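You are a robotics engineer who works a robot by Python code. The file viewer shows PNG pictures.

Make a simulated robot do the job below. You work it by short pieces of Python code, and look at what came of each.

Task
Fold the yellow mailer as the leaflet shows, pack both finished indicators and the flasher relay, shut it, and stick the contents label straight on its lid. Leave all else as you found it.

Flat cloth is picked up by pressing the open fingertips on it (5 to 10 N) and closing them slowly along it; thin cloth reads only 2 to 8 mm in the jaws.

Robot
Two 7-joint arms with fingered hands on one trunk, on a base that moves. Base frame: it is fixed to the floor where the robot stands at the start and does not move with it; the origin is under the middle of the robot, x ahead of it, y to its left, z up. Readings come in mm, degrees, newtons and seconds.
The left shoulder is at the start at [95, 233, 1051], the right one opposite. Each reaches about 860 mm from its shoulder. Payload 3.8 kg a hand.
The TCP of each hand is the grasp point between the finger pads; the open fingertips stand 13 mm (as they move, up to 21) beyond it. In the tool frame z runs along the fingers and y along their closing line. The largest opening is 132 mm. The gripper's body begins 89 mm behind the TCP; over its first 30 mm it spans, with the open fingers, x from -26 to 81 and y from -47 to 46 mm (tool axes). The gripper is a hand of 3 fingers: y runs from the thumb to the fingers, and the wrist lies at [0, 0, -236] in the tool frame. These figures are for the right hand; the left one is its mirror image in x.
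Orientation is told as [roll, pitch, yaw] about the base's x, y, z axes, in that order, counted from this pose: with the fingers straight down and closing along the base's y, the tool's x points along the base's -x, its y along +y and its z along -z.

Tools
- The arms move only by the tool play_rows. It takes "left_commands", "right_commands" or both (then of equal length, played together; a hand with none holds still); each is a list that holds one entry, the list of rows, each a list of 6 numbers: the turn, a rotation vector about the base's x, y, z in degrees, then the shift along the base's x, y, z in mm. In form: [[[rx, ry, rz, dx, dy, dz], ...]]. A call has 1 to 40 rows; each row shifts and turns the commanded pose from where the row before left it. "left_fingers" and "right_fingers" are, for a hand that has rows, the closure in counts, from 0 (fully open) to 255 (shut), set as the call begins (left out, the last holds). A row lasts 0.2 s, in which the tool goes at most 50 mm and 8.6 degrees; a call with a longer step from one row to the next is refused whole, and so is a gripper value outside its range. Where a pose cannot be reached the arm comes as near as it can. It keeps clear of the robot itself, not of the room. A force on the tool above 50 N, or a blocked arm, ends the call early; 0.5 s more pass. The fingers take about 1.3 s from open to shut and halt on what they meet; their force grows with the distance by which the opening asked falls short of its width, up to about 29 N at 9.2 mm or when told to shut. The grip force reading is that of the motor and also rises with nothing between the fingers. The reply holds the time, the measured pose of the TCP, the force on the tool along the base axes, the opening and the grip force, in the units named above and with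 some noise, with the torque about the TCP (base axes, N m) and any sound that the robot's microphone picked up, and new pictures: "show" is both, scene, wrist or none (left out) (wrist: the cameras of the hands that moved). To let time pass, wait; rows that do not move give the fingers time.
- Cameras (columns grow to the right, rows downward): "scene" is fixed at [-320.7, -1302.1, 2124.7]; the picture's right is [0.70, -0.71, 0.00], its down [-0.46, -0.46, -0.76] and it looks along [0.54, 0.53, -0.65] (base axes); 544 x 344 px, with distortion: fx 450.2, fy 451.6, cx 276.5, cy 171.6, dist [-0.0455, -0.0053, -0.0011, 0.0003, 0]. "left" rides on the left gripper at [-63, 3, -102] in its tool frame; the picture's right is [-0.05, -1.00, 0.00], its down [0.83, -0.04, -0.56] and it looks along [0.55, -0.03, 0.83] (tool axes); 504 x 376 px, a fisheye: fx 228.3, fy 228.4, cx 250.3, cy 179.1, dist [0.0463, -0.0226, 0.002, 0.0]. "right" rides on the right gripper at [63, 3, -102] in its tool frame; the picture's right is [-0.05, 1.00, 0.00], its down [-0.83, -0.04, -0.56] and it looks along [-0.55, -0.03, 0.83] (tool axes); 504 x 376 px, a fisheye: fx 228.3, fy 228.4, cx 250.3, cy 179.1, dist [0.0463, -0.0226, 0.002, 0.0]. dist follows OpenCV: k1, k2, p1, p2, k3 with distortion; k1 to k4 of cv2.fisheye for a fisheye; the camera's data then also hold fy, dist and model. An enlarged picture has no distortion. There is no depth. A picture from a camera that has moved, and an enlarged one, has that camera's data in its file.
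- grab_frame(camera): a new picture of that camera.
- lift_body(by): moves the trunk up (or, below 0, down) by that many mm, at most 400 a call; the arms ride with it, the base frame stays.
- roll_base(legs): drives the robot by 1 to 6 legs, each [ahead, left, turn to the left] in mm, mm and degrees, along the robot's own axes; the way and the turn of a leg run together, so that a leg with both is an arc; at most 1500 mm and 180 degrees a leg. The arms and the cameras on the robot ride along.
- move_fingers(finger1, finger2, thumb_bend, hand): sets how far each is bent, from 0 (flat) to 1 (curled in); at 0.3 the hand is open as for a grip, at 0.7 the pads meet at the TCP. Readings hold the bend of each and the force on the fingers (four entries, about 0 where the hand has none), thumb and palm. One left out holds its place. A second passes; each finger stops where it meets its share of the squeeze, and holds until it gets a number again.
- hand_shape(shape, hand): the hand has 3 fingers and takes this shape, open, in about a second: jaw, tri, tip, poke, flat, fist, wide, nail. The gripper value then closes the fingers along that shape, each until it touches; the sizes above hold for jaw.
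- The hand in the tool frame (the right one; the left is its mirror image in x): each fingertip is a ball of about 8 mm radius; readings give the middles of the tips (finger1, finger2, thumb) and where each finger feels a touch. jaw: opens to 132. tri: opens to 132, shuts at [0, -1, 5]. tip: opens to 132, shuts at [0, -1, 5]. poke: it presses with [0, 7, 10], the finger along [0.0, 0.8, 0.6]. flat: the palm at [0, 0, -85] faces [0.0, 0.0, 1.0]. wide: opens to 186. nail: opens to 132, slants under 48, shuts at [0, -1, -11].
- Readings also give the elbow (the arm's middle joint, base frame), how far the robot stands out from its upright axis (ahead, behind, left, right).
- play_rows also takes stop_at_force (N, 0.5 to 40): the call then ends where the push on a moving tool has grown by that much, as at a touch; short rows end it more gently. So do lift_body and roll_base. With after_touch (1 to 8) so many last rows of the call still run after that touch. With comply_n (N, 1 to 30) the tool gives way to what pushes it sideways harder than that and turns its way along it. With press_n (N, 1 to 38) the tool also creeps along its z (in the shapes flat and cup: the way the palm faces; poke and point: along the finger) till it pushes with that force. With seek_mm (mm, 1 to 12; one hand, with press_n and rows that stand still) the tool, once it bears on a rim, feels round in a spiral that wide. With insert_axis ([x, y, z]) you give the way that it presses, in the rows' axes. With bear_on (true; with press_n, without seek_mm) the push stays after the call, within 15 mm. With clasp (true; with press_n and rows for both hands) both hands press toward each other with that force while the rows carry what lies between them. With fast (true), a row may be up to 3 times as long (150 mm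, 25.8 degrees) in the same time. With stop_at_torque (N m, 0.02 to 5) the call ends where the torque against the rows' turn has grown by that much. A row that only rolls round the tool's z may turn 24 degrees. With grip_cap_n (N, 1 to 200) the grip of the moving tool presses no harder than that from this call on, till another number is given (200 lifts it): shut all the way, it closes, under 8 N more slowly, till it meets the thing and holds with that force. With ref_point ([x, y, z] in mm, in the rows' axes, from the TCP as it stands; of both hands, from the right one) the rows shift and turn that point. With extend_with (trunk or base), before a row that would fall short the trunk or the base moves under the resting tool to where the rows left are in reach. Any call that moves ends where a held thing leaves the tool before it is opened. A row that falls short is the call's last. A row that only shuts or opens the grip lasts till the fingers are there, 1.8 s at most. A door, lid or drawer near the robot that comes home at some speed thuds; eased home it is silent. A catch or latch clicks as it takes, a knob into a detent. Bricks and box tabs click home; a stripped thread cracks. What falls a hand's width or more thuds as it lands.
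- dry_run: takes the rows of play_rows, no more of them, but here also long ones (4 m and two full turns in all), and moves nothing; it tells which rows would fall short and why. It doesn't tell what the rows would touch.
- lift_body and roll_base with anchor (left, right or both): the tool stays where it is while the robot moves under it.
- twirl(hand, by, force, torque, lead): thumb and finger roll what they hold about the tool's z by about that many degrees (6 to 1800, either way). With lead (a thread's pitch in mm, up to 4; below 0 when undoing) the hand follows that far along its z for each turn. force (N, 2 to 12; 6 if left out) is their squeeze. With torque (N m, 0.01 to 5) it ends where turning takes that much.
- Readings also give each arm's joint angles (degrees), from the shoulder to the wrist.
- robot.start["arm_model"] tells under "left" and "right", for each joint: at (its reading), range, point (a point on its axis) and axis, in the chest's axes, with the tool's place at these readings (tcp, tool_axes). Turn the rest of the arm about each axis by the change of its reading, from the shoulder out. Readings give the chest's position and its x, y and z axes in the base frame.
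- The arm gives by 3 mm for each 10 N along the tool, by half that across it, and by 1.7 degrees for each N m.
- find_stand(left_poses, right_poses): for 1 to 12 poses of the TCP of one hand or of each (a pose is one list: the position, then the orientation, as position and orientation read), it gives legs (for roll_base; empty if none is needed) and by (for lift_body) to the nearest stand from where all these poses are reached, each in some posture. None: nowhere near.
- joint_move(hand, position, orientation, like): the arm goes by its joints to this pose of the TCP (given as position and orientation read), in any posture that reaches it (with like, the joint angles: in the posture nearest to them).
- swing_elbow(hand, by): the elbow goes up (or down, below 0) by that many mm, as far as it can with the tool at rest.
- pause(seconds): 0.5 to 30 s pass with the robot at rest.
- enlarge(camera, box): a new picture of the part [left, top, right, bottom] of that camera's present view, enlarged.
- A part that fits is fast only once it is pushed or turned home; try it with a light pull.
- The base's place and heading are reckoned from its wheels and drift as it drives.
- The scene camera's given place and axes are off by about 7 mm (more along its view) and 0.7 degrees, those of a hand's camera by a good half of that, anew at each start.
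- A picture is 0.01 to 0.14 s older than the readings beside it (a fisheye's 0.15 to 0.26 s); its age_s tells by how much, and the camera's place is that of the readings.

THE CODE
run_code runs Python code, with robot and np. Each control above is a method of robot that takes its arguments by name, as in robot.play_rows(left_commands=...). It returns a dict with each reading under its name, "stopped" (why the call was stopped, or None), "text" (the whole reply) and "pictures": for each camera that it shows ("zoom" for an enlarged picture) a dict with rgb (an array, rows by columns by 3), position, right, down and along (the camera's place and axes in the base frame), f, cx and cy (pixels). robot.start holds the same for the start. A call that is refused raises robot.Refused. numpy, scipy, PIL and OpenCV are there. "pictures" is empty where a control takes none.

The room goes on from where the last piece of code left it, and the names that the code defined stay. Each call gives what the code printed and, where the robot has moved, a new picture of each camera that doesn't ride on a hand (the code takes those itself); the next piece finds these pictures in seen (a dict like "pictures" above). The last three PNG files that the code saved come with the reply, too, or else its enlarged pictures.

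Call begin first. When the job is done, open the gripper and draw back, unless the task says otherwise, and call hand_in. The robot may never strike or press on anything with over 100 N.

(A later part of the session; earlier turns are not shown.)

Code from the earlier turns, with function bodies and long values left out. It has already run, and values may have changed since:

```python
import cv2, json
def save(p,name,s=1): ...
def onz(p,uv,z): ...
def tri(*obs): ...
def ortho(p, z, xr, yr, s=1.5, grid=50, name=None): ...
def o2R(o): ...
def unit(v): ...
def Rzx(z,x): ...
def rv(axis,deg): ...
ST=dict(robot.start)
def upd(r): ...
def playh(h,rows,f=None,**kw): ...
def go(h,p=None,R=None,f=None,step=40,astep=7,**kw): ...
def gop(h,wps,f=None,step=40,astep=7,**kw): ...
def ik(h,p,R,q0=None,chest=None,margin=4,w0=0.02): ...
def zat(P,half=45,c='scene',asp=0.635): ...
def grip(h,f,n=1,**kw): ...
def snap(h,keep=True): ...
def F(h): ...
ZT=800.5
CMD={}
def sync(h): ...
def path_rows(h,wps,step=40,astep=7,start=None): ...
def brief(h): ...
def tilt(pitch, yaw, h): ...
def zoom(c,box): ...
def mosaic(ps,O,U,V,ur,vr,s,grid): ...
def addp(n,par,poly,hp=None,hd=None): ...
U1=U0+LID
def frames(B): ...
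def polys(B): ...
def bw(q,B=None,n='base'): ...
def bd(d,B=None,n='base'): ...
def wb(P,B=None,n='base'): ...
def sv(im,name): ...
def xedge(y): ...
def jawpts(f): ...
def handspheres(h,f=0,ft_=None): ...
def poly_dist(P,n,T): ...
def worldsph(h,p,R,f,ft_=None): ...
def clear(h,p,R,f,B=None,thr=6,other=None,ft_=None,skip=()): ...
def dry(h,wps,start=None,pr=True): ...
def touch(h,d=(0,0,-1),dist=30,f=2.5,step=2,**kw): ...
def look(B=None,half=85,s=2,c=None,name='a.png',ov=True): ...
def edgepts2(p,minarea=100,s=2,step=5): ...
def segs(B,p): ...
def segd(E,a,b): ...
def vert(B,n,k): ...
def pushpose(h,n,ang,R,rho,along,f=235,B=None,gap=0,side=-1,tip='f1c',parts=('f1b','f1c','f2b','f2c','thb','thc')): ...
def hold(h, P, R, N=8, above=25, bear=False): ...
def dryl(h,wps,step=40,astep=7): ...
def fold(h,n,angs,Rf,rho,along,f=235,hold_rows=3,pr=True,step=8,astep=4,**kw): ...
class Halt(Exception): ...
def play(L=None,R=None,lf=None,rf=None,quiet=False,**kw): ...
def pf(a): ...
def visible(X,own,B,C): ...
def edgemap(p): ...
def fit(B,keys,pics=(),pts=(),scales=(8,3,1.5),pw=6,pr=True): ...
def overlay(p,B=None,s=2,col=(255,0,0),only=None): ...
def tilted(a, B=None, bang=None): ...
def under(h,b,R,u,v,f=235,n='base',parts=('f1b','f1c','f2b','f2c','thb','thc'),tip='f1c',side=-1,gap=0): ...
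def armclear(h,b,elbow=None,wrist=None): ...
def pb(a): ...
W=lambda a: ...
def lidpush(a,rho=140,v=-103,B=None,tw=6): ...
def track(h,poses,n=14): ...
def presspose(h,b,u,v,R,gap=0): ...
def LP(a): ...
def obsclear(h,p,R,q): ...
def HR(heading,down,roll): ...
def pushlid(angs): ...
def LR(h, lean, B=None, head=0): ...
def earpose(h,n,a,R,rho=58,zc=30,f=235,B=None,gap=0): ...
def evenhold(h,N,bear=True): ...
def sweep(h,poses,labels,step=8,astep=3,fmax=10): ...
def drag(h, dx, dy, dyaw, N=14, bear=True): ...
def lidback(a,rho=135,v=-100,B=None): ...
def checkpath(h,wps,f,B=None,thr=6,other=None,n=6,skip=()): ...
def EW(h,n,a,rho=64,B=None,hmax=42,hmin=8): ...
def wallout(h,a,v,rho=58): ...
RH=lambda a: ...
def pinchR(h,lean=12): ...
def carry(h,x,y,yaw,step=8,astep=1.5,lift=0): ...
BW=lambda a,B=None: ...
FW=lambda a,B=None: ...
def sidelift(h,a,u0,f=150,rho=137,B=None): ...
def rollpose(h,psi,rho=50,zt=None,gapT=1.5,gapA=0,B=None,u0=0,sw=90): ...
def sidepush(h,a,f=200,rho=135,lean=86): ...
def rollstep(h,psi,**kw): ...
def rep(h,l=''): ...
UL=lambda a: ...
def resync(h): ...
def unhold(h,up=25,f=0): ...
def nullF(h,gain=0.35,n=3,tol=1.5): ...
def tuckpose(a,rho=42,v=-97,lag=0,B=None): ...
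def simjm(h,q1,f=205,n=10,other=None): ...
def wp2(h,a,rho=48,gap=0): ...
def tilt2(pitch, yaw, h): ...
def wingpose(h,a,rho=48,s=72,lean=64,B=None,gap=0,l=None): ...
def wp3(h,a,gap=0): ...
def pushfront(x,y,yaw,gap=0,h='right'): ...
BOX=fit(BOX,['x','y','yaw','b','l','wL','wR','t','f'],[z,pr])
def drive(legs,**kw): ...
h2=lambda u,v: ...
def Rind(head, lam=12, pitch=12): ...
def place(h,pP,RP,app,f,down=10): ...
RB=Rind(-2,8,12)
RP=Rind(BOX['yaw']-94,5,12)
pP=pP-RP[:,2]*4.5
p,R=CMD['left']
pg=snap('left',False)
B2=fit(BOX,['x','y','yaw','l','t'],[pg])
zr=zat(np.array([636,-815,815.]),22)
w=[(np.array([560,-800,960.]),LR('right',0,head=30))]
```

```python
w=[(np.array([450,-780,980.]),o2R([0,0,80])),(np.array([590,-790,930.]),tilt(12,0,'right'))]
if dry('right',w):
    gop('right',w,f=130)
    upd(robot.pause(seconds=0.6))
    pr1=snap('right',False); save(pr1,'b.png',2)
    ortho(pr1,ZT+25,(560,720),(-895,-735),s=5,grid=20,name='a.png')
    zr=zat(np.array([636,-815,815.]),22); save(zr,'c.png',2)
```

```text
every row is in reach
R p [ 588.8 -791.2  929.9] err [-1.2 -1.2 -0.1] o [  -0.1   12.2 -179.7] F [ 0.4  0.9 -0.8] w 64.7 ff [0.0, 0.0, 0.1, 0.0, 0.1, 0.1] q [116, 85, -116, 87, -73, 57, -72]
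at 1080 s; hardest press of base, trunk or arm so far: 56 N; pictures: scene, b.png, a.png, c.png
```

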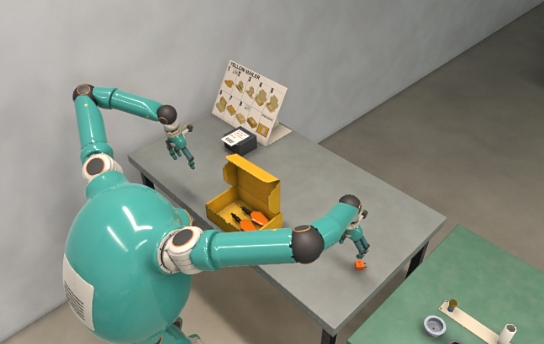

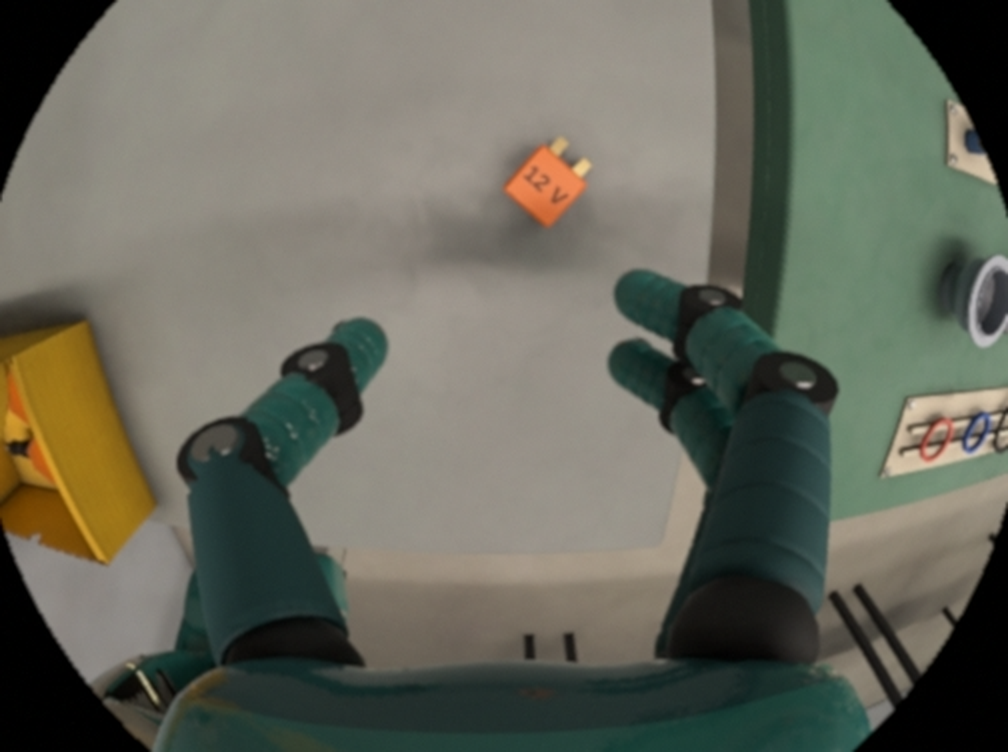

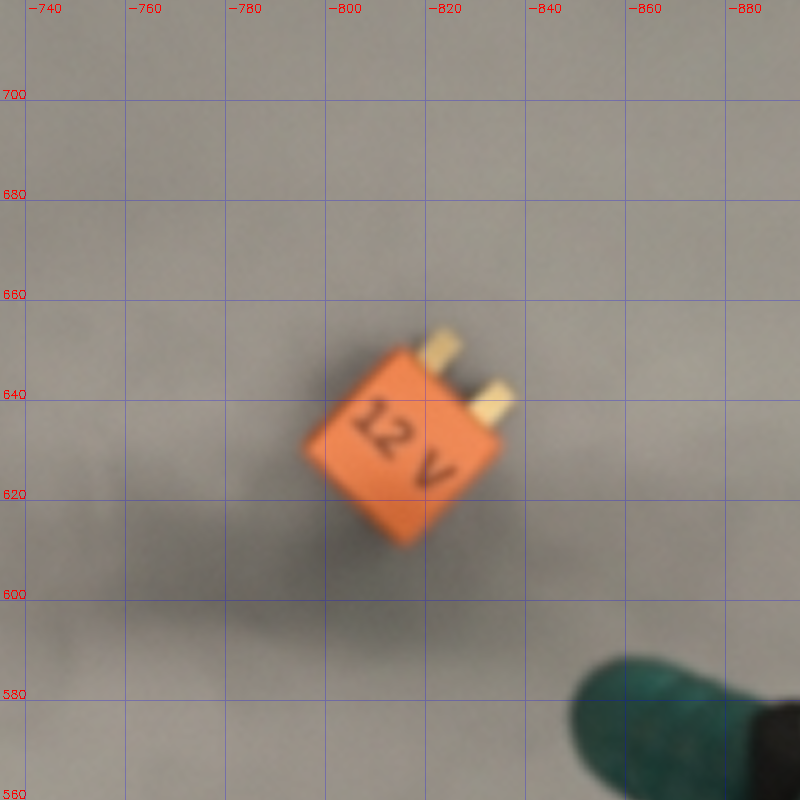

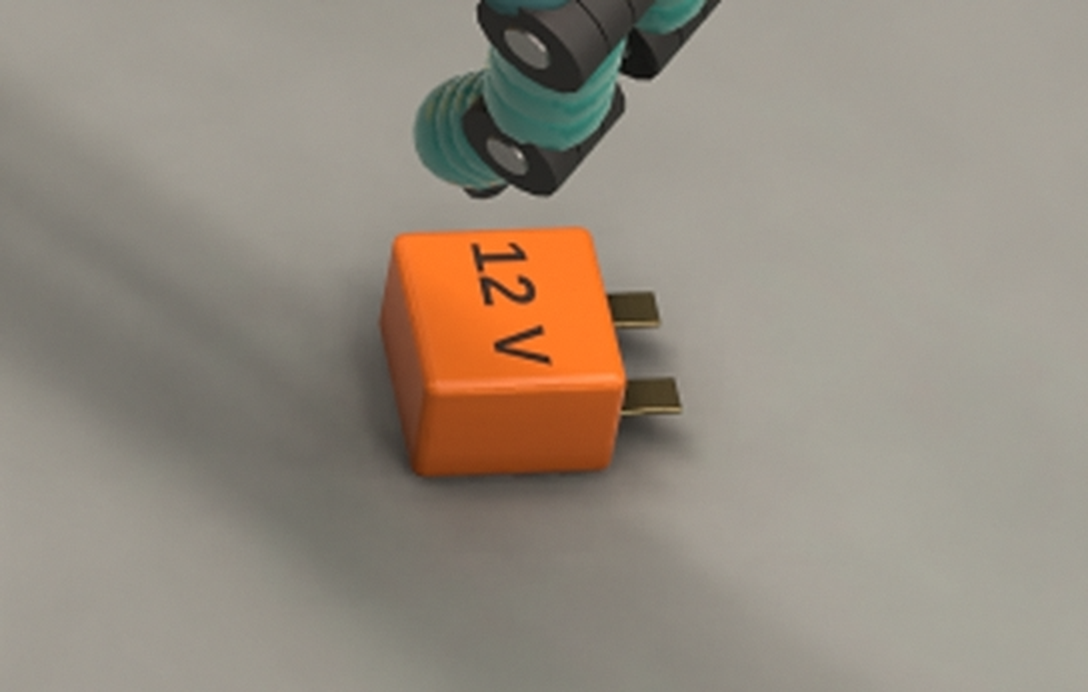

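```python
def Rrel(head,lam=6,pitch=3):
    return rv((0,0,1),head)@rv((1,0,0),-lam)@tilt(pitch,0,'right')
print(tri((pr1,h2(547,227)),(zr,h2(428,386))),tri((pr1,h2(504,187)),(zr,h2(396,237))))
RR=Rrel(-45); G=np.array([630.7,-815.6,813.]); gR=G-RR[:,2]*4.5
print(RR[:,2],clear('right',gR,RR,160,thr=10))
for u,lam in((-10,6),(-12,6),(-8,8),(-5,9)):
    RP=Rrel(BOX['yaw']-90,lam); pP=bw((u,87,0)); pP[2]=815.5; pP=pP-RP[:,2]*4.5
    print(u,lam,RP[:,2],clear('right',pP,RP,182,thr=15,skip=('base',)),'|',clear('right',pP+(-8,0,70),RP,200,thr=15,skip=('base',)))
dry('right',[(gR+(0,0,60),RR),(gR,RR),(gR+(0,0,130),RR),(bw((-70,-200,150)),RP),(bw((-50,70,135)),RP),(pP,RP)])
```

```text
(array([ 610.1, -813.3,  831.2]), [2.248084758811665, 2.2480847588120896]) (array([ 629.8, -793.6,  830.4]), [2.593401090917137, 2.5934010909173213])
[-0.  -0.1 -1. ] table/f1c:7.9 table/f2c:6.7 table/thc:1.4
-10 6 [-0.1 -0.1 -1. ] t/wrist:-32.2 efL/f2a:13.1 efL/f2b:14.6 pL/f2a:9.5 iL/f2a:9.5 iL/f2b:11 iL/f2c:12.5 wL/lamp:2.8 wL/palm:-0.8 wL/wrist:-15.4 table/f1c:9.9 table/f2c:8.6 table/thc:4.5 | t/wrist:-22.2 pL/f2c:14.7 iL/f2c:14.7 wL/lamp:10.9 wL/palm:-0.6 wL/wrist:0.1
-12 6 [-0.1 -0.1 -1. ] t/wrist:-31.4 efL/f2a:13.1 efL/f2b:14.6 pL/f2a:9.5 iL/f2a:9.5 iL/f2b:11 iL/f2c:12.5 wL/lamp:4.3 wL/palm:-0.7 wL/wrist:-14.9 table/f1c:9.9 table/f2c:8.6 table/thc:4.5 | t/wrist:-20.3 pL/f2c:14.7 iL/f2c:14.7 wL/lamp:12.7 wL/palm:-0.5 wL/wrist:1.1
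-8 8 [-0.1 -0.1 -1. ] l/wrist:12 t/wrist:-34.8 efL/f2a:13.1 efL/f2b:14.6 pL/f2a:9.5 iL/f2a:9.5 iL/f2b:11 iL/f2c:12.5 wL/lamp:-0.8 wL/palm:-1.1 wL/wrist:-16.3 table/f1c:10.8 table/f2c:9.5 table/thc:3.5 | t/wrist:-30 pL/f2c:14.9 iL/f2c:14.9 wL/lamp:5.2 wL/palm:-0.9 wL/wrist:-2.9
-5 9 [-0.2 -0.1 -1. ] l/wrist:4.9 t/wrist:-36.7 efL/f2a:13.1 efL/f2b:14.6 pL/f2a:9.6 pL/f2b:14.7 iL/f2a:9.6 iL/f2b:11 iL/f2c:12.6 wL/lamp:-1.3 wL/palm:-1.4 wL/wrist:-16.6 table/f1c:11.2 table/f2c:10 table/thc:3 | t/wrist:-35.5 wL/lamp:1.3 wL/palm:-1.1 wL/wrist:-4.6
every row is in reach
at 1080 s; hardest press of base, trunk or arm so far: 56 N; pictures: scene
```

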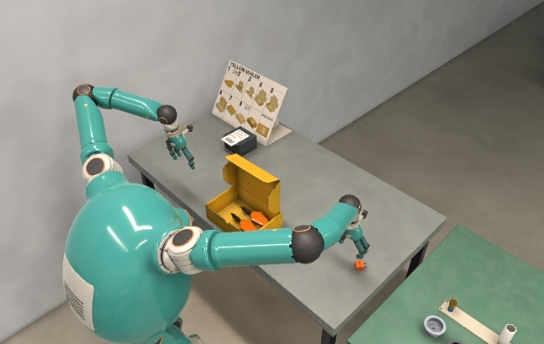

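```python
def Rrel(head,lam=8,pitch=0):
    return rv((0,0,1),head)@rv((1,0,0),lam)@tilt(pitch,0,'right')
RR=Rrel(-45,7); G=np.array([630.7,-815.0,815.]); gR=G-RR[:,2]*4.5
print(RR[:,2],clear('right',gR,RR,160,thr=10))
for u,lam in((-10,7),(-8,8),(-5,9),(0,10)):
    RP=Rrel(BOX['yaw']-90,lam); pP=bw((u,87,0)); pP[2]=817.5; pP=pP-RP[:,2]*4.5
    print(u,lam,clear('right',pP,RP,182,thr=12,skip=('base',)),'|',clear('right',pP+(-8,0,70),RP,200,thr=12,skip=('base',)))
if dry('right',[(gR+(0,0,60),RR),(gR,RR),(gR+(0,0,130),RR),(bw((-70,-200,150)),RP),(bw((-50,70,135)),RP),(pP,RP)]):
    go('right',gR-RR[:,2]*45,RR,f=155,step=25)
    upd(robot.pause(seconds=0.5))
    pr2=snap('right',False); save(pr2,'b.png',2)
    ortho(pr2,ZT+25,(560,720),(-895,-735),s=5,grid=20,name='a.png')
```

```text
[ 0.1  0.1 -1. ] table/f1c:2.2 table/f2c:2.2
-10 7 t/wrist:10.8 wL/palm:11.6 table/f1c:5.3 table/f2c:5.3 | 
-8 8 wL/palm:11.7 table/f1c:4.9 table/f2c:4.9 | 
-5 9 wL/palm:11.4 table/f1c:4.4 table/f2c:4.4 | 
0 10 wL/palm:10.2 table/f1c:3.9 table/f2c:3.9 | 
every row is in reach
R p [ 627.1 -820.5  863.4] err [ 0.7 -1.2 -0.7] o [ -7.3   0.1 134.9] F [0.1 1.2 0.1] w 51.3 ff [0.0, 0.1, 0.0, 0.0, 0.0, 0.0] q [103, 70, -116, 58, -51, 61, -49]
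at 1083 s; hardest press of base, trunk or arm so far: 56 N; pictures: scene, b.png, a.png
```

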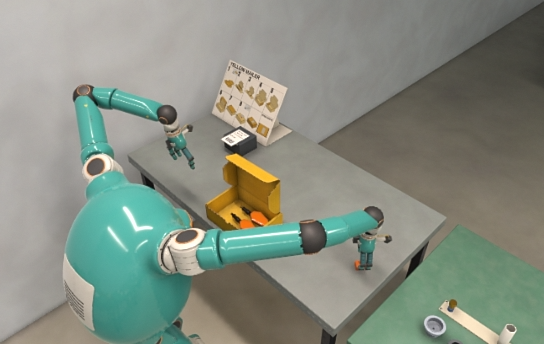

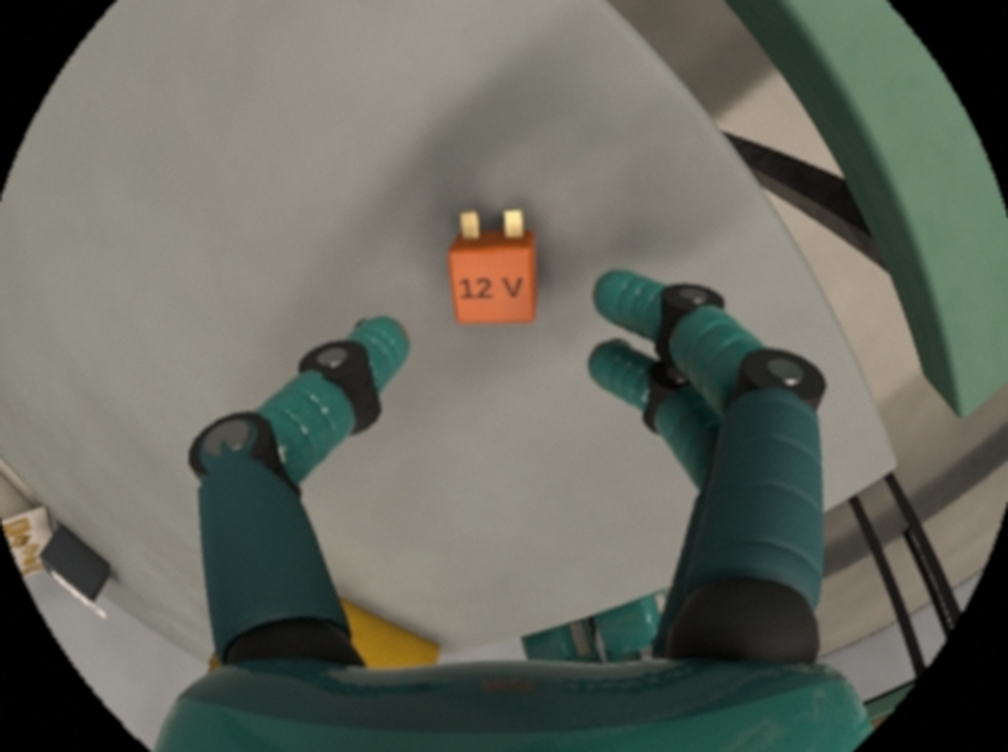

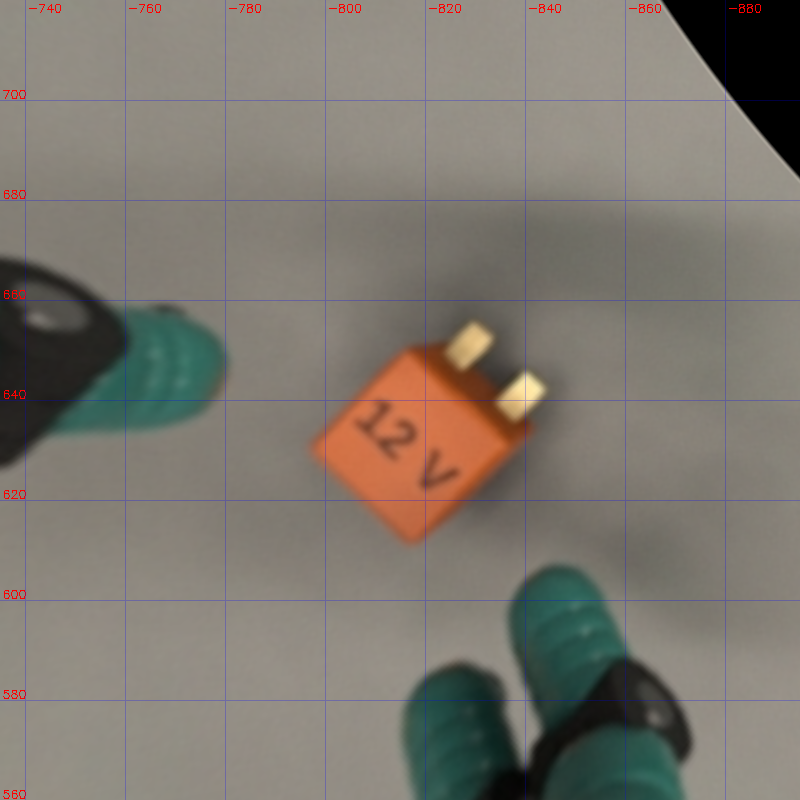

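```python
resync('right')
G=np.array([631,-817.0,815.5]); gR=G-RR[:,2]*4.5
playh('right',path_rows('right',[(gR,RR)],5,3)+[[0]*6]*2,stop_at_force=4)
grip('right',255,n=2,grip_cap_n=12)
print(ST['right_grip_width'],ST['right_finger forces'])
go('right',CMD['right'][0]+(0,0,30),step=8)
pg2=snap('right',False); save(pg2,'b.png',2); brief('right')
```

```text
R p [ 629.1 -817.6  819.7] err [-1.5 -0.2 -0.3] o [ -6.9   0.1 134.9] F [-0.2 -0.5 -0.3] w 51.3 ff [0.0, 0.0, 0.1, 0.0, 0.0, 0.0] q [98, 67, -115, 54, -51, 58, -50]
R p [ 629.  -817.6  819.9] err [-1.6 -0.2 -0.1] o [ -6.9   0.1 134.9] F [-0.1  0.   0.1] w 26.2 ff [5.1, 5.6, 0.0, 0.1, 11.0, 0.0] q [98, 67, -115, 54, -51, 58, -50]
26.2 [5.1, 5.6, 0.0, 0.1, 11.0, 0.0]
R p [ 629.9 -818.   849.6] err [-0.7 -0.6 -0.4] o [ -6.9   0.1 134.9] F [0.1 0.6 1. ] w 26.2 ff [5.3, 5.7, 0.0, 0.0, 10.9, 0.0] q [101, 69, -115, 56, -52, 60, -49]
R p [ 629.9 -817.9  849.7] err [-0.7 -0.5 -0.3] o [ -6.9   0.1 134.9] F [ 0.3 -0.3 -0.2] w 26.2 ff [5.2, 5.6, 0.1, 0.0, 10.9, 0.0] q [101, 69, -115, 56, -52, 60, -49]
at 1090 s; hardest press of base, trunk or arm so far: 56 N; pictures: scene, b.png
```

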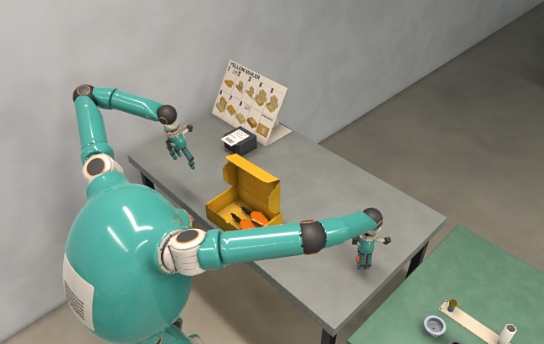

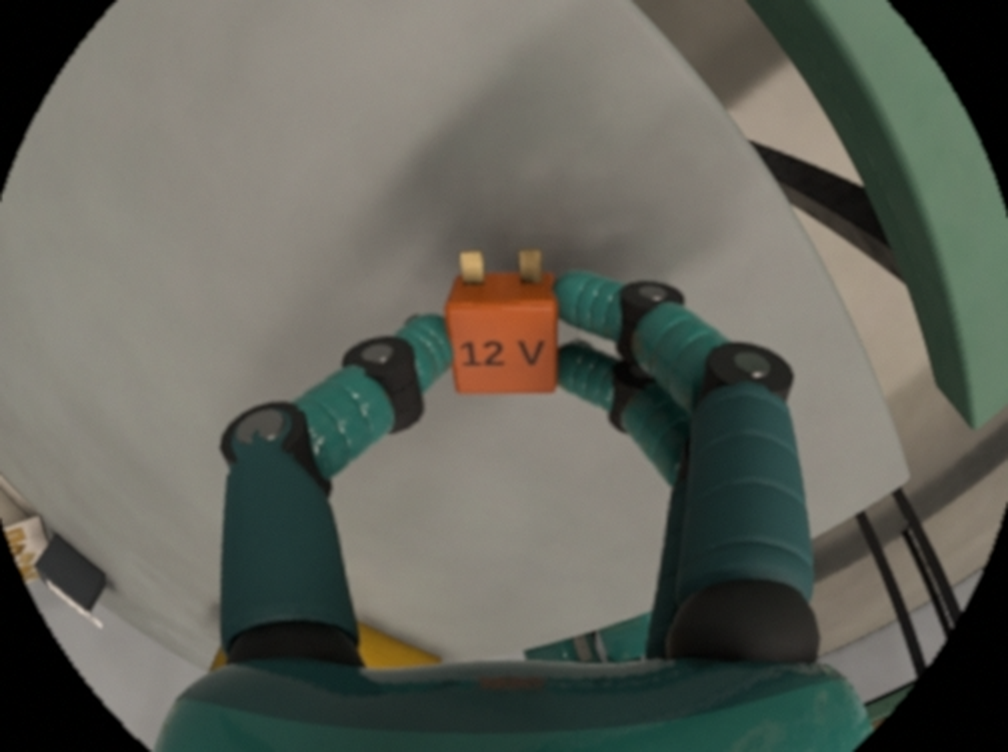

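```python
go('left',(430,0,1010),None)
RP=Rrel(BOX['yaw']-90,8)
w=[(gR+(-10,0,130),RR),(bw((-60,-230,155)),RP),(bw((-55,-60,145)),RP),(bw((-40,80,125)),RP)]
checkpath('right',w,200,thr=15)
gop('right',w,step=30)
pg=snap('right',False); sv(overlay(pg,BOX,2),'b.png')
```

```text
L p [ 425.9   -1.1 1010.1] err [-4.1 -1.1  0.1] o [ -0.1 -10.    0. ] F [ 0.   0.1 -0.5] w 79.2 ff [0.1, 0.1, 0.1, 0.0, 0.0, 0.0] q [128, 108, -105, 130, -80, 77, -45]
R p [ 453.1 -263.   926.7] err [-2.6  0.9 -0.3] o [-7.5 -0.1 91.2] F [-0.6  0.1 -0.5] w 27.2 ff [5.7, 5.4, 0.0, 0.1, 10.9, 0.1] q [133, 23, -106, 96, -71, 58, 91]
at 1097 s; hardest press of base, trunk or arm so far: 56 N; pictures: scene, b.png
```

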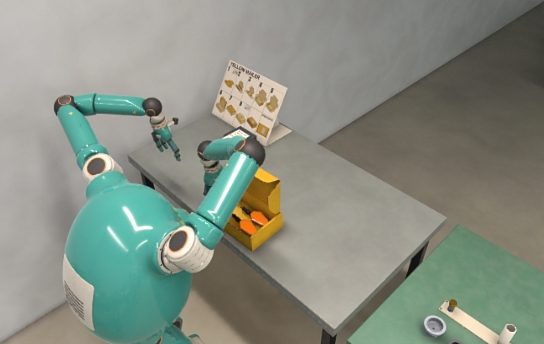

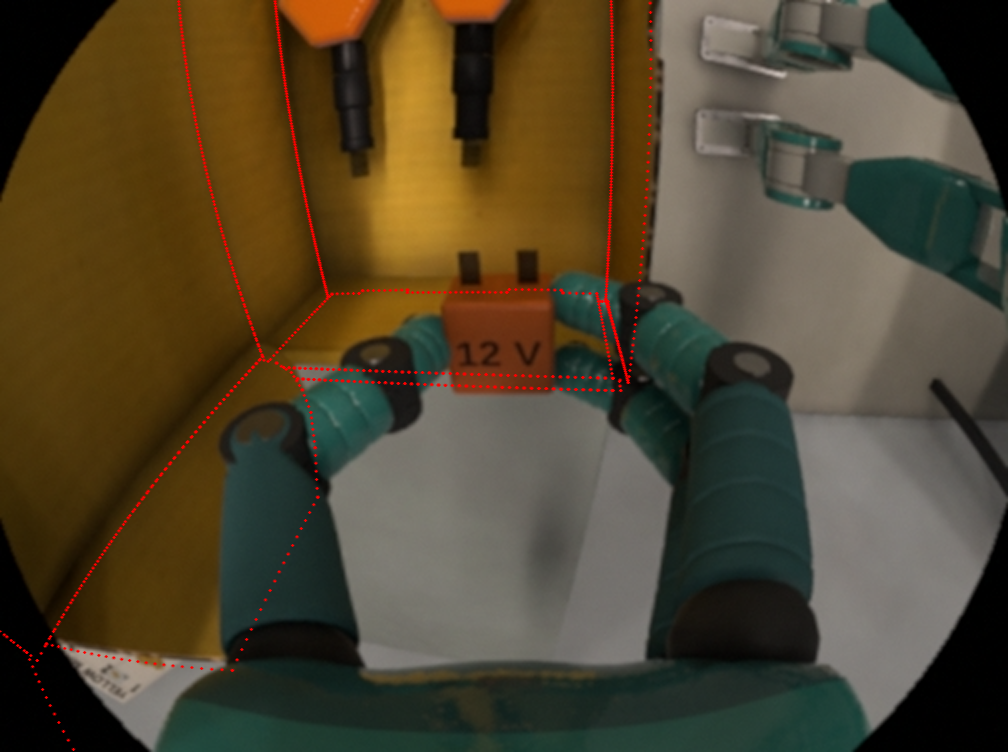

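```python
_e2=edgepts2; _em=edgemap
def orange(p,d=11):
    hsv=cv2.cvtColor(p['rgb'],cv2.COLOR_RGB2HSV)
    m=((hsv[...,0]<=14)&(hsv[...,1]>130)&(hsv[...,2]>70)).astype(np.uint8)
    m=cv2.morphologyEx(m,cv2.MORPH_OPEN,np.ones((4,4),np.uint8))
    return cv2.dilate(m,np.ones((d,d),np.uint8))>0
def edgepts2(p,**k):
    pts=_e2(p,**k); m=orange(p); H,W=m.shape
    return pts[~m[np.clip(np.round(pts[:,1]).astype(int),0,H-1),np.clip(np.round(pts[:,0]).astype(int),0,W-1)]]
def edgemap(p):
    d,bad=_em(p); return d,bad|orange(p)
pl_=snap('left',False)
B2=fit(dict(BOX,y=BOX['y']-6),['x','y','yaw'],[pg]); sv(overlay(pg,B2,2),'b.png')
Tb=frames(B2)['base']
for uv in ((360,175),(471,166)): print((Tb[0].T@(onz(pg,h2(*uv),822)-Tb[1])).round(1))
```

```text
{'x': 496.0, 'y': -352.6, 'yaw': 2.1} median res 1.09, inliers 0.71
[40. 57. 20.]
[-15.7  57.6  20. ]
at 1097 s; hardest press of base, trunk or arm so far: 56 N; pictures: scene, b.png
```

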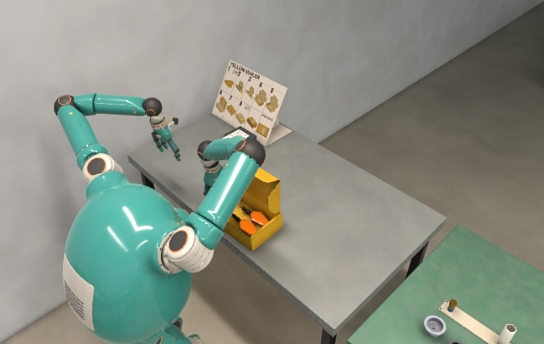

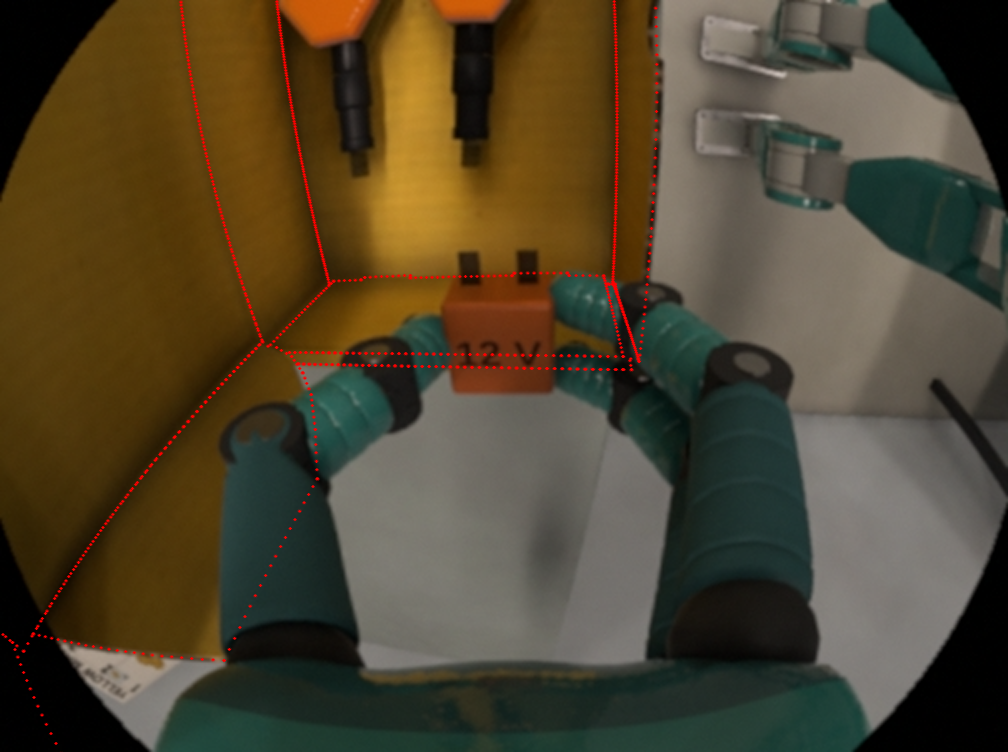

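```python
BOXS=dict(BOX,x=496,y=-345,yaw=1.4)  # as the scene camera sees it
BOX=dict(B2,y=-352,yaw=1.8); resync('right')
RP=Rrel(BOX['yaw']-90,8); pP=bw((-7,88,0)); pP[2]=818; pP=pP-RP[:,2]*4.5
print(clear('right',pP,RP,180,thr=12,skip=('base',)))
place('right',pP,RP,[(-10,-3,85),(-3,0,40)],180)
p,R=CMD['right']
gop('right',[(p-R[:,2]*35,R),(p+(-10,-5,85),R),(bw((-45,20,150)),R)],step=15)
pg=snap('right',False); sv(overlay(pg,BOX,2),'b.png')
```

```text
t/wrist:12 pL/f2a:11.9 iL/f2a:11.3 iL/f2b:11.6 iL/f2c:11.8 wL/palm:10.4 table/f1c:5.3 table/f2c:5.3
R p [ 486.4 -263.5  827.7] err [ 0.8  0.8 -2.8] o [-8.   0.1 91.8] F [0.1 0.5 0.3] w 27.2 ff [5.7, 5.4, 0.0, 0.0, 11.0, 0.0] q [122, 16, -112, 86, -79, 53, 89]
touch: stopped in row 7 (right hand):
R p [ 487.5 -264.1  822. ] err [0. 0. 0.] o [-7.9  0.1 91.8] F [-0.1  0.3  0.2] w 27.7 ff [5.8, 5.6, 0.1, 0.0, 11.3, 0.0] q [122, 15, -112, 86, -79, 52, 89]
rest z -0.4562063093370625 [-0.1  0.3  0.2]
R p [ 487.6 -264.1  821.8] err [ 0.1  0.  -0.2] o [-8.   0.1 91.8] F [-0.1  0.2  0.6] w 37.3 ff [0.0, 0.0, 0.1, 0.0, 0.0, 0.1] q [122, 15, -112, 86, -79, 52, 89]
R p [ 449.5 -333.8  951.5] err [-0.9 -0.4 -0.5] o [-8.   0.1 91.8] F [ 0.9 -0.3 -0.9] w 37.2 ff [0.0, 0.0, 0.0, 0.0, 0.0, 0.0] q [135, 35, -108, 109, -73, 58, 90]
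at 1107 s; hardest press of base, trunk or arm so far: 56 N; pictures: scene, b.png
```

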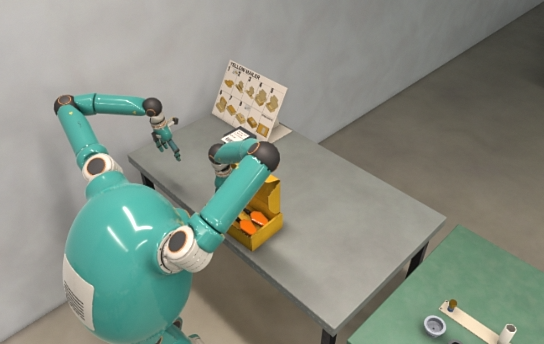

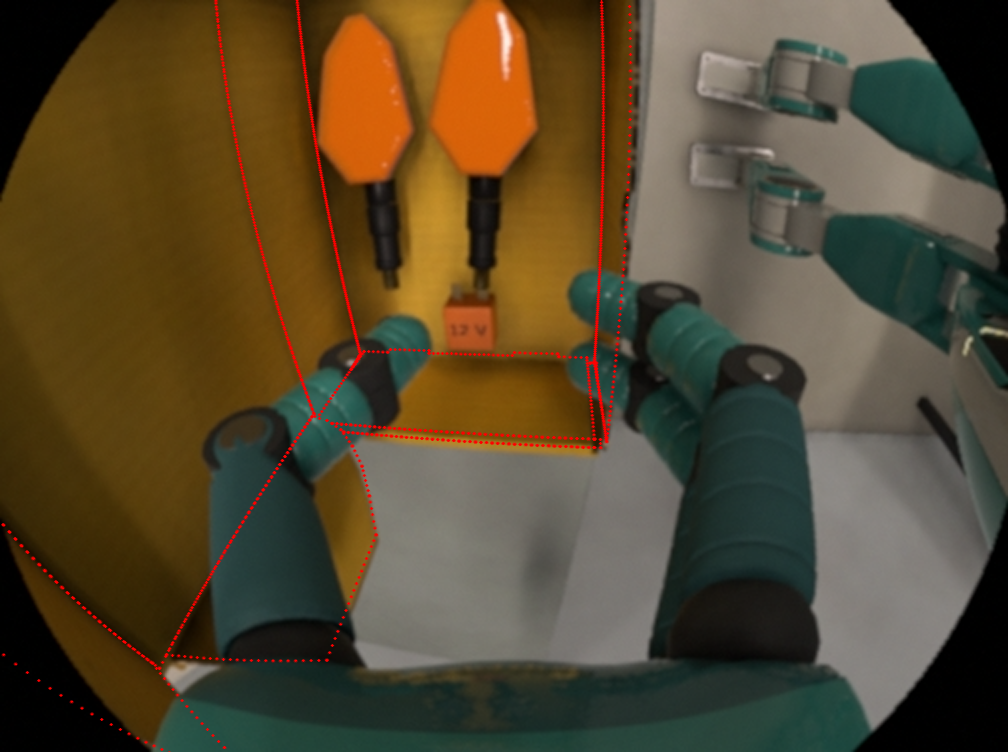

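```python
w=[(bw((-75,-120,170)),Rrel(-88,8)),(np.array([440,-600,1000.]),LR('right',30,head=-40)),(np.array([470,-640,1020.]),LR('right',70,head=-10))]
checkpath('right',w,240,thr=15)
if dry('right',w): gop('right',w,f=240)
w=[(np.array([440,-60,1000.]),rv((0,0,1),90)@tilt(0,0,'left')),(np.array([470,-80,980.]),LR('left',62,head=-10))]
checkpath('left',w,50,thr=15)
if dry('left',w): gop('left',w,f=50)
upd(robot.pause(seconds=0.6)); resync('left'); resync('right')
pr=snap('right',False); pl_=snap('left',False); z=zat(bw((20,0,120)),70)
BOX=fit(BOX,['x','y','yaw','b','l','t','f'],[pr,pl_])
BOXS=fit(dict(BOX,x=496,y=-345,yaw=1.4),['x','y','yaw'],[z])
sv(overlay(pr,BOX,2),'a.png'); sv(overlay(pl_,BOX,2),'b.png'); sv(overlay(z,BOXS,2),'c.png')
```

```text
every row is in reach
R p [ 471.7 -639.6 1020.7] err [1.7 0.4 0.7] o [70.1 -0.3 -8.1] F [-0.1  0.3  0.2] w 7.9 ff [0.1, 0.0, 0.0, 0.1, 0.0, 0.0] q [116, 101, -126, 100, 6, 63, 64]
every row is in reach
L p [467.5 -81.5 979.4] err [-2.5 -1.5 -0.6] o [  61.9    0.  -168.2] F [0.  0.8 0.3] w 104.0 ff [0.0, 0.0, 0.1, 0.0, 0.0, 0.1] q [101, 104, -111, 109, -4, 49, 72]
{'x': 496.6, 'y': -350.0, 'yaw': 0.9, 'b': 91.7, 'l': -2.1, 't': 71.0, 'f': 86.9} median res 1.04, inliers 0.75
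{'x': 496.8, 'y': -344.8, 'yaw': 1.3} median res 0.47, inliers 0.97
at 1123 s; hardest press of base, trunk or arm so far: 56 N; pictures: scene, a.png, b.png, c.png
```

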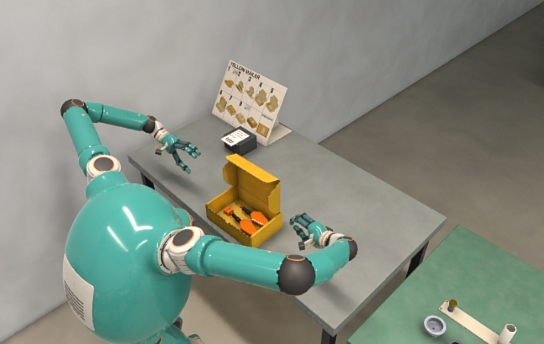

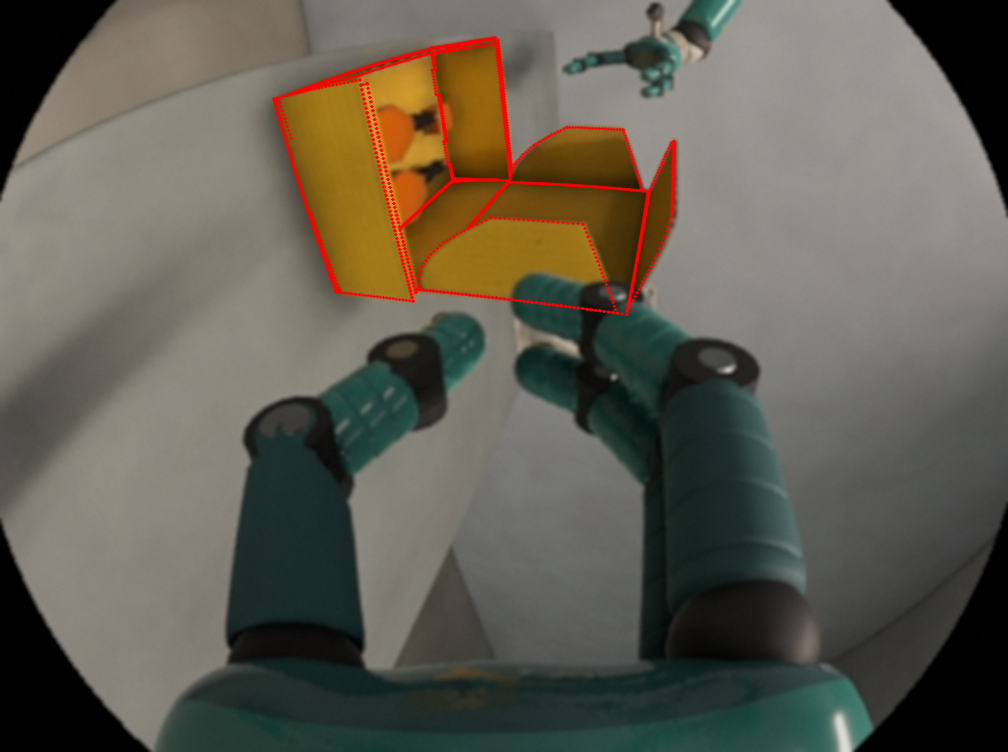

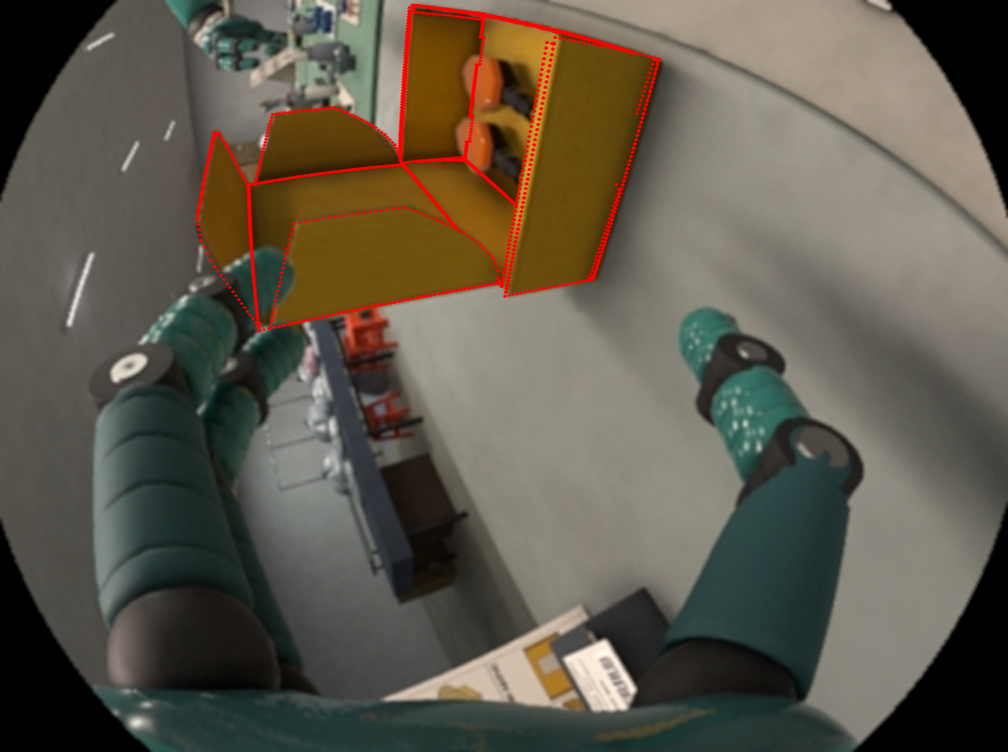

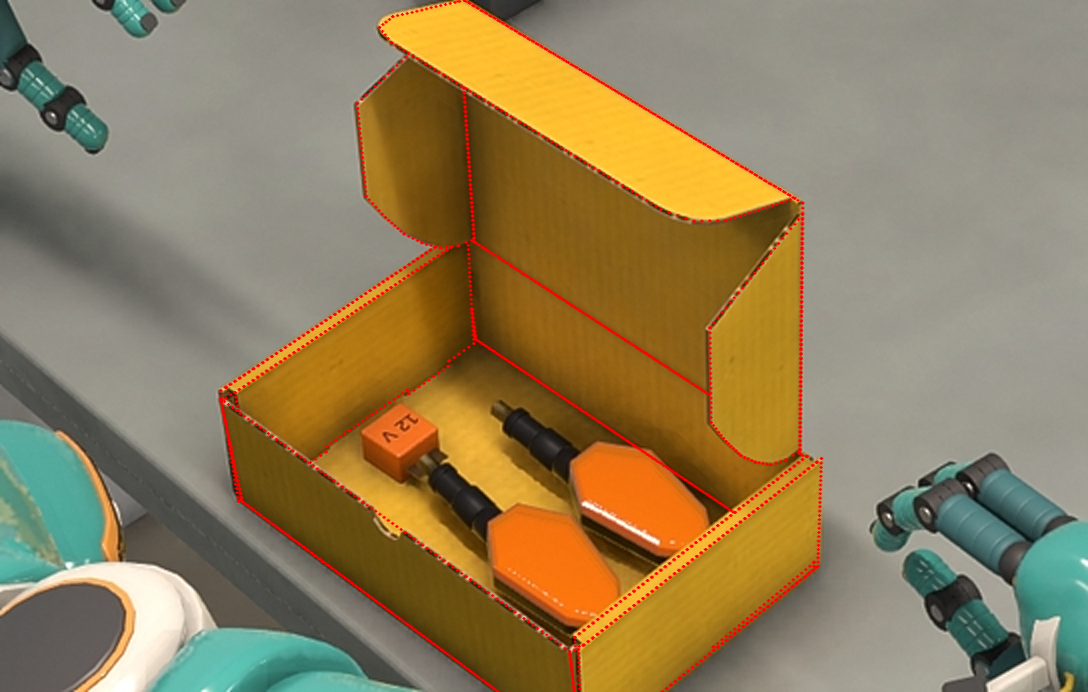

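```python
DS=np.array([-0.2,-5.2,0])
def zats(P,half=70):
    z=zat(np.asarray(P)-DS,half); z=dict(z); z['position']=z['position']+DS; return z
def closepose(l,t,rho=28,v=-5,gap=0,B=None,tw=20,lean=15,roll=0):
    b=dict(B or BOX,l=l,t=t); N=-bd((0,0,1),b,'t'); e=bd((1,0,0),b,'t'); V=bd((0,1,0),b)
    z=unit(V-N*np.tan(np.radians(tw))+e*np.tan(np.radians(lean)))
    R=Rzx(z,N*np.cos(np.radians(roll))+e*np.sin(np.radians(roll)))
    return under('right',b,R,U1+rho,v,f=240,n='t',tip='f2c',gap=gap),R,b
l0=BOX['l']
seq=[(l0,71,12,15),(l0,71,0,15),(l0+2,80,0,8),(10,83,0,4),(25,85,0,0),(40,85,0,0),(50,95,0,0),(58,103,0,0),(66,103,0,0),(74,98,0,0)]
ws=[]
for l,t,g,r in seq:
    p,R,b=closepose(l,t,gap=g,roll=r); ws.append((p,R))
    Tb=frames(b)['base']; tip=Tb[0].T@(bw((398,0,0),b,'t')-Tb[1])
    print(l,t,p,'tip',tip.round(1),clear('right',p,R,240,b,thr=8))
pre=[(ws[0][0]+(-30,-200,15),ws[0][1]),(ws[0][0]+(0,0,15),ws[0][1])]
checkpath('right',pre,240,thr=15)
dry('right',pre+ws)
q=None
for p,R in pre+ws:
    q,e,a=ik('right',p,R,q0=q,w0=0.01); print(np.round(q),round(e,1))
```

```text
-2.0645995410440734 71 [ 552.9 -357.9 1087. ] tip [ 15.6   0.  266.3] 
-2.0645995410440734 71 [ 548.9 -358.  1075.7] tip [ 15.6   0.  266.3] t/f2b:7.2 t/f2c:-0 t/thc:7.2
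-0.0645995410440734 80 [ 539.  -357.4 1070.3] tip [  6.5   0.  253. ] t/f2b:5.3 t/f2c:-0
10 83 [ 505.9 -357.4 1059.1] tip [-22.7   0.  233.4] l/f2b:7.1 l/f2c:7.6 t/f2b:4.2 t/f2c:0
25 85 [ 462.2 -357.7 1033.6] tip [-58.6   0.  198.8] l/f2b:5.9 l/f2c:6.6 t/f2b:3.1 t/f2c:0
40 85 [ 426.3 -358.2  998.3] tip [-85.2   0.  158.3] l/f2b:5.9 l/f2c:6.6 t/f2b:3.1 t/f2c:-0
50 95 [ 410.7 -358.4  963.2] tip [-86.9   0.  120.4] l/f2b:5.9 l/f2c:6.6 t/f2b:3.1 t/f2c:0
58 103 [ 404.4 -358.5  934.3] tip [-81.9   0.   92.9] l/f2b:5.9 l/f2c:6.6 t/f2b:3.1 t/f2c:0
66 103 [ 398.5 -358.6  909.6] tip [-82.5   0.   70. ] l/f2b:5.9 l/f2c:6.6 t/f2b:3.1 t/f2c:0
74 98 [ 393.  -358.7  886.3] tip [-86.   -0.   47.6] f/f2c:5.2 f/thc:6.6 l/f2b:5.9 l/f2c:6.6 t/f2b:3.1 t/f2c:0
every row is in reach
[ 123.   67. -136.   69.   23.   97.  154.] 0.0
[ 125.   48. -128.   70.   33.   78.  158.] 0.0
[ 123.   47. -128.   70.   33.   78.  156.] 0.0
[ 122.   47. -128.   72.   33.   77.  155.] 0.0
[ 125.   50. -129.   79.   31.   69.  151.] 0.0
[ 129.   57. -129.   94.   29.   56.  141.] 0.0
[ 128.   65. -126.  112.   28.   37.  126.] 0.0
[ 117.   72. -117.  125.   25.   19.  107.] 0.0
[ 92.  75. -95. 133.  12.   2.  91.] 0.0
[ 71.  73. -81. 135.  -3.  -6.  82.] 0.0
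[ 59.  70. -75. 134. -13.  -8.  76.] 0.0
[ 52.  67. -73. 132. -18.  -7.  73.] 0.0
at 1123 s; hardest press of base, trunk or arm so far: 56 N; pictures: scene
```

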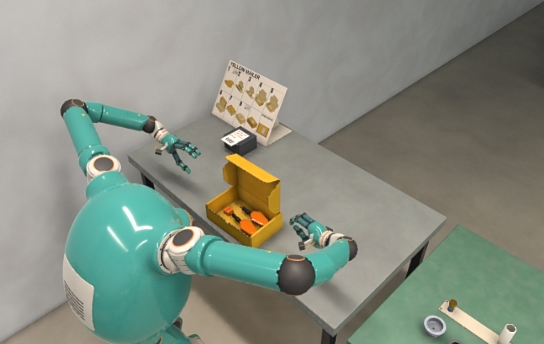

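```python
gop('right',pre,step=30)
go('right',*ws[0],step=10)
seq=[(l0,71,0,15),(l0+1,77,0,10),(2,82,0,6),(7,84,0,4),(12,85,0,2),(18,85,0,0),(24,85,0,0)]
sweep('right',[closepose(l,t,gap=g,roll=r)[:2] for l,t,g,r in seq],[s[:2] for s in seq],step=6,fmax=9)
def relook(keys,hands=('right','left'),**init):
    global BOX,PIC
    BOX.update(init)
    PIC={h:snap(h,False) for h in hands}; PIC['s']=zats(bw((0,0,100)),65)
    BOX=fit(BOX,keys,list(PIC.values()))
    for k,n in zip(PIC,'abc'): sv(overlay(PIC[k],BOX,2),n+'.png')
relook(['x','y','yaw','b','l','t','wL','wR'],l=23,t=85)
```

```text
R p [ 551.7 -357.3 1101.6] err [-1.2  0.6 -0.4] o [-18.   75.9 -86.9] F [-0.4  0.9 -0.8] w 7.9 ff [0.0, 0.0, 0.1, 0.0, 0.0, 0.1] q [121, 50, -120, 70, 26, 76, 162]
R p [ 551.6 -355.6 1087.6] err [-1.3  2.3  0.6] o [-17.6  75.8 -86.6] F [ 0.  -0.8 -0.4] w 7.9 ff [0.0, 0.0, 0.0, 0.0, 0.0, 0.0] q [119, 49, -120, 70, 26, 76, 161]
(-2.0645995410440734, 71) F [ 0.2 -0.   0.2] [0.0, 0.0, 0.0, 0.0, 0.1, 0.0] other [467.6 -81.3 979.4] [ 0.1 -0.1 -0.1]
(-1.0645995410440734, 77) F [0.1 0.2 0.8] [0.0, 1.2, 0.0, 0.0, 0.0, 0.0] other [467.6 -81.2 979.3] [ 0.2  0.2 -0.1]
(2, 82) F [0.5 0.  1.5] [0.0, 2.0, 0.0, 0.0, 0.0, 0.0] other [467.5 -81.3 979.4] [-0.2  0.1 -0.6]
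(7, 84) F [-0.2  0.5  1.8] [0.1, 2.0, 0.0, 0.1, 0.0, 0.1] other [467.6 -81.2 979.4] [-0.3 -0.3  0.1]
(12, 85) F [-0.3  0.6  2.2] [0.0, 2.1, 0.1, 0.1, 0.0, 0.1] other [467.5 -81.2 979.3] [0.  0.3 0.1]
(18, 85) F [0.5 0.  2.5] [0.0, 1.8, 0.0, 0.0, 0.0, 0.0] other [467.5 -81.2 979.4] [ 0.4  0.3 -0.6]
(24, 85) F [0.1 0.2 2.5] [0.1, 2.4, 0.1, 0.0, 0.0, 0.0] other [467.6 -81.3 979.4] [ 0.  -0.3 -0.4]
{'x': 496.3, 'y': -349.0, 'yaw': 1.2, 'b': 91.9, 'l': 20.9, 't': 85.0, 'wL': 87.3, 'wR': 88.9} median res 0.89, inliers 0.81
at 1138 s; hardest press of base, trunk or arm so far: 56 N; pictures: scene, a.png, b.png, c.png
```

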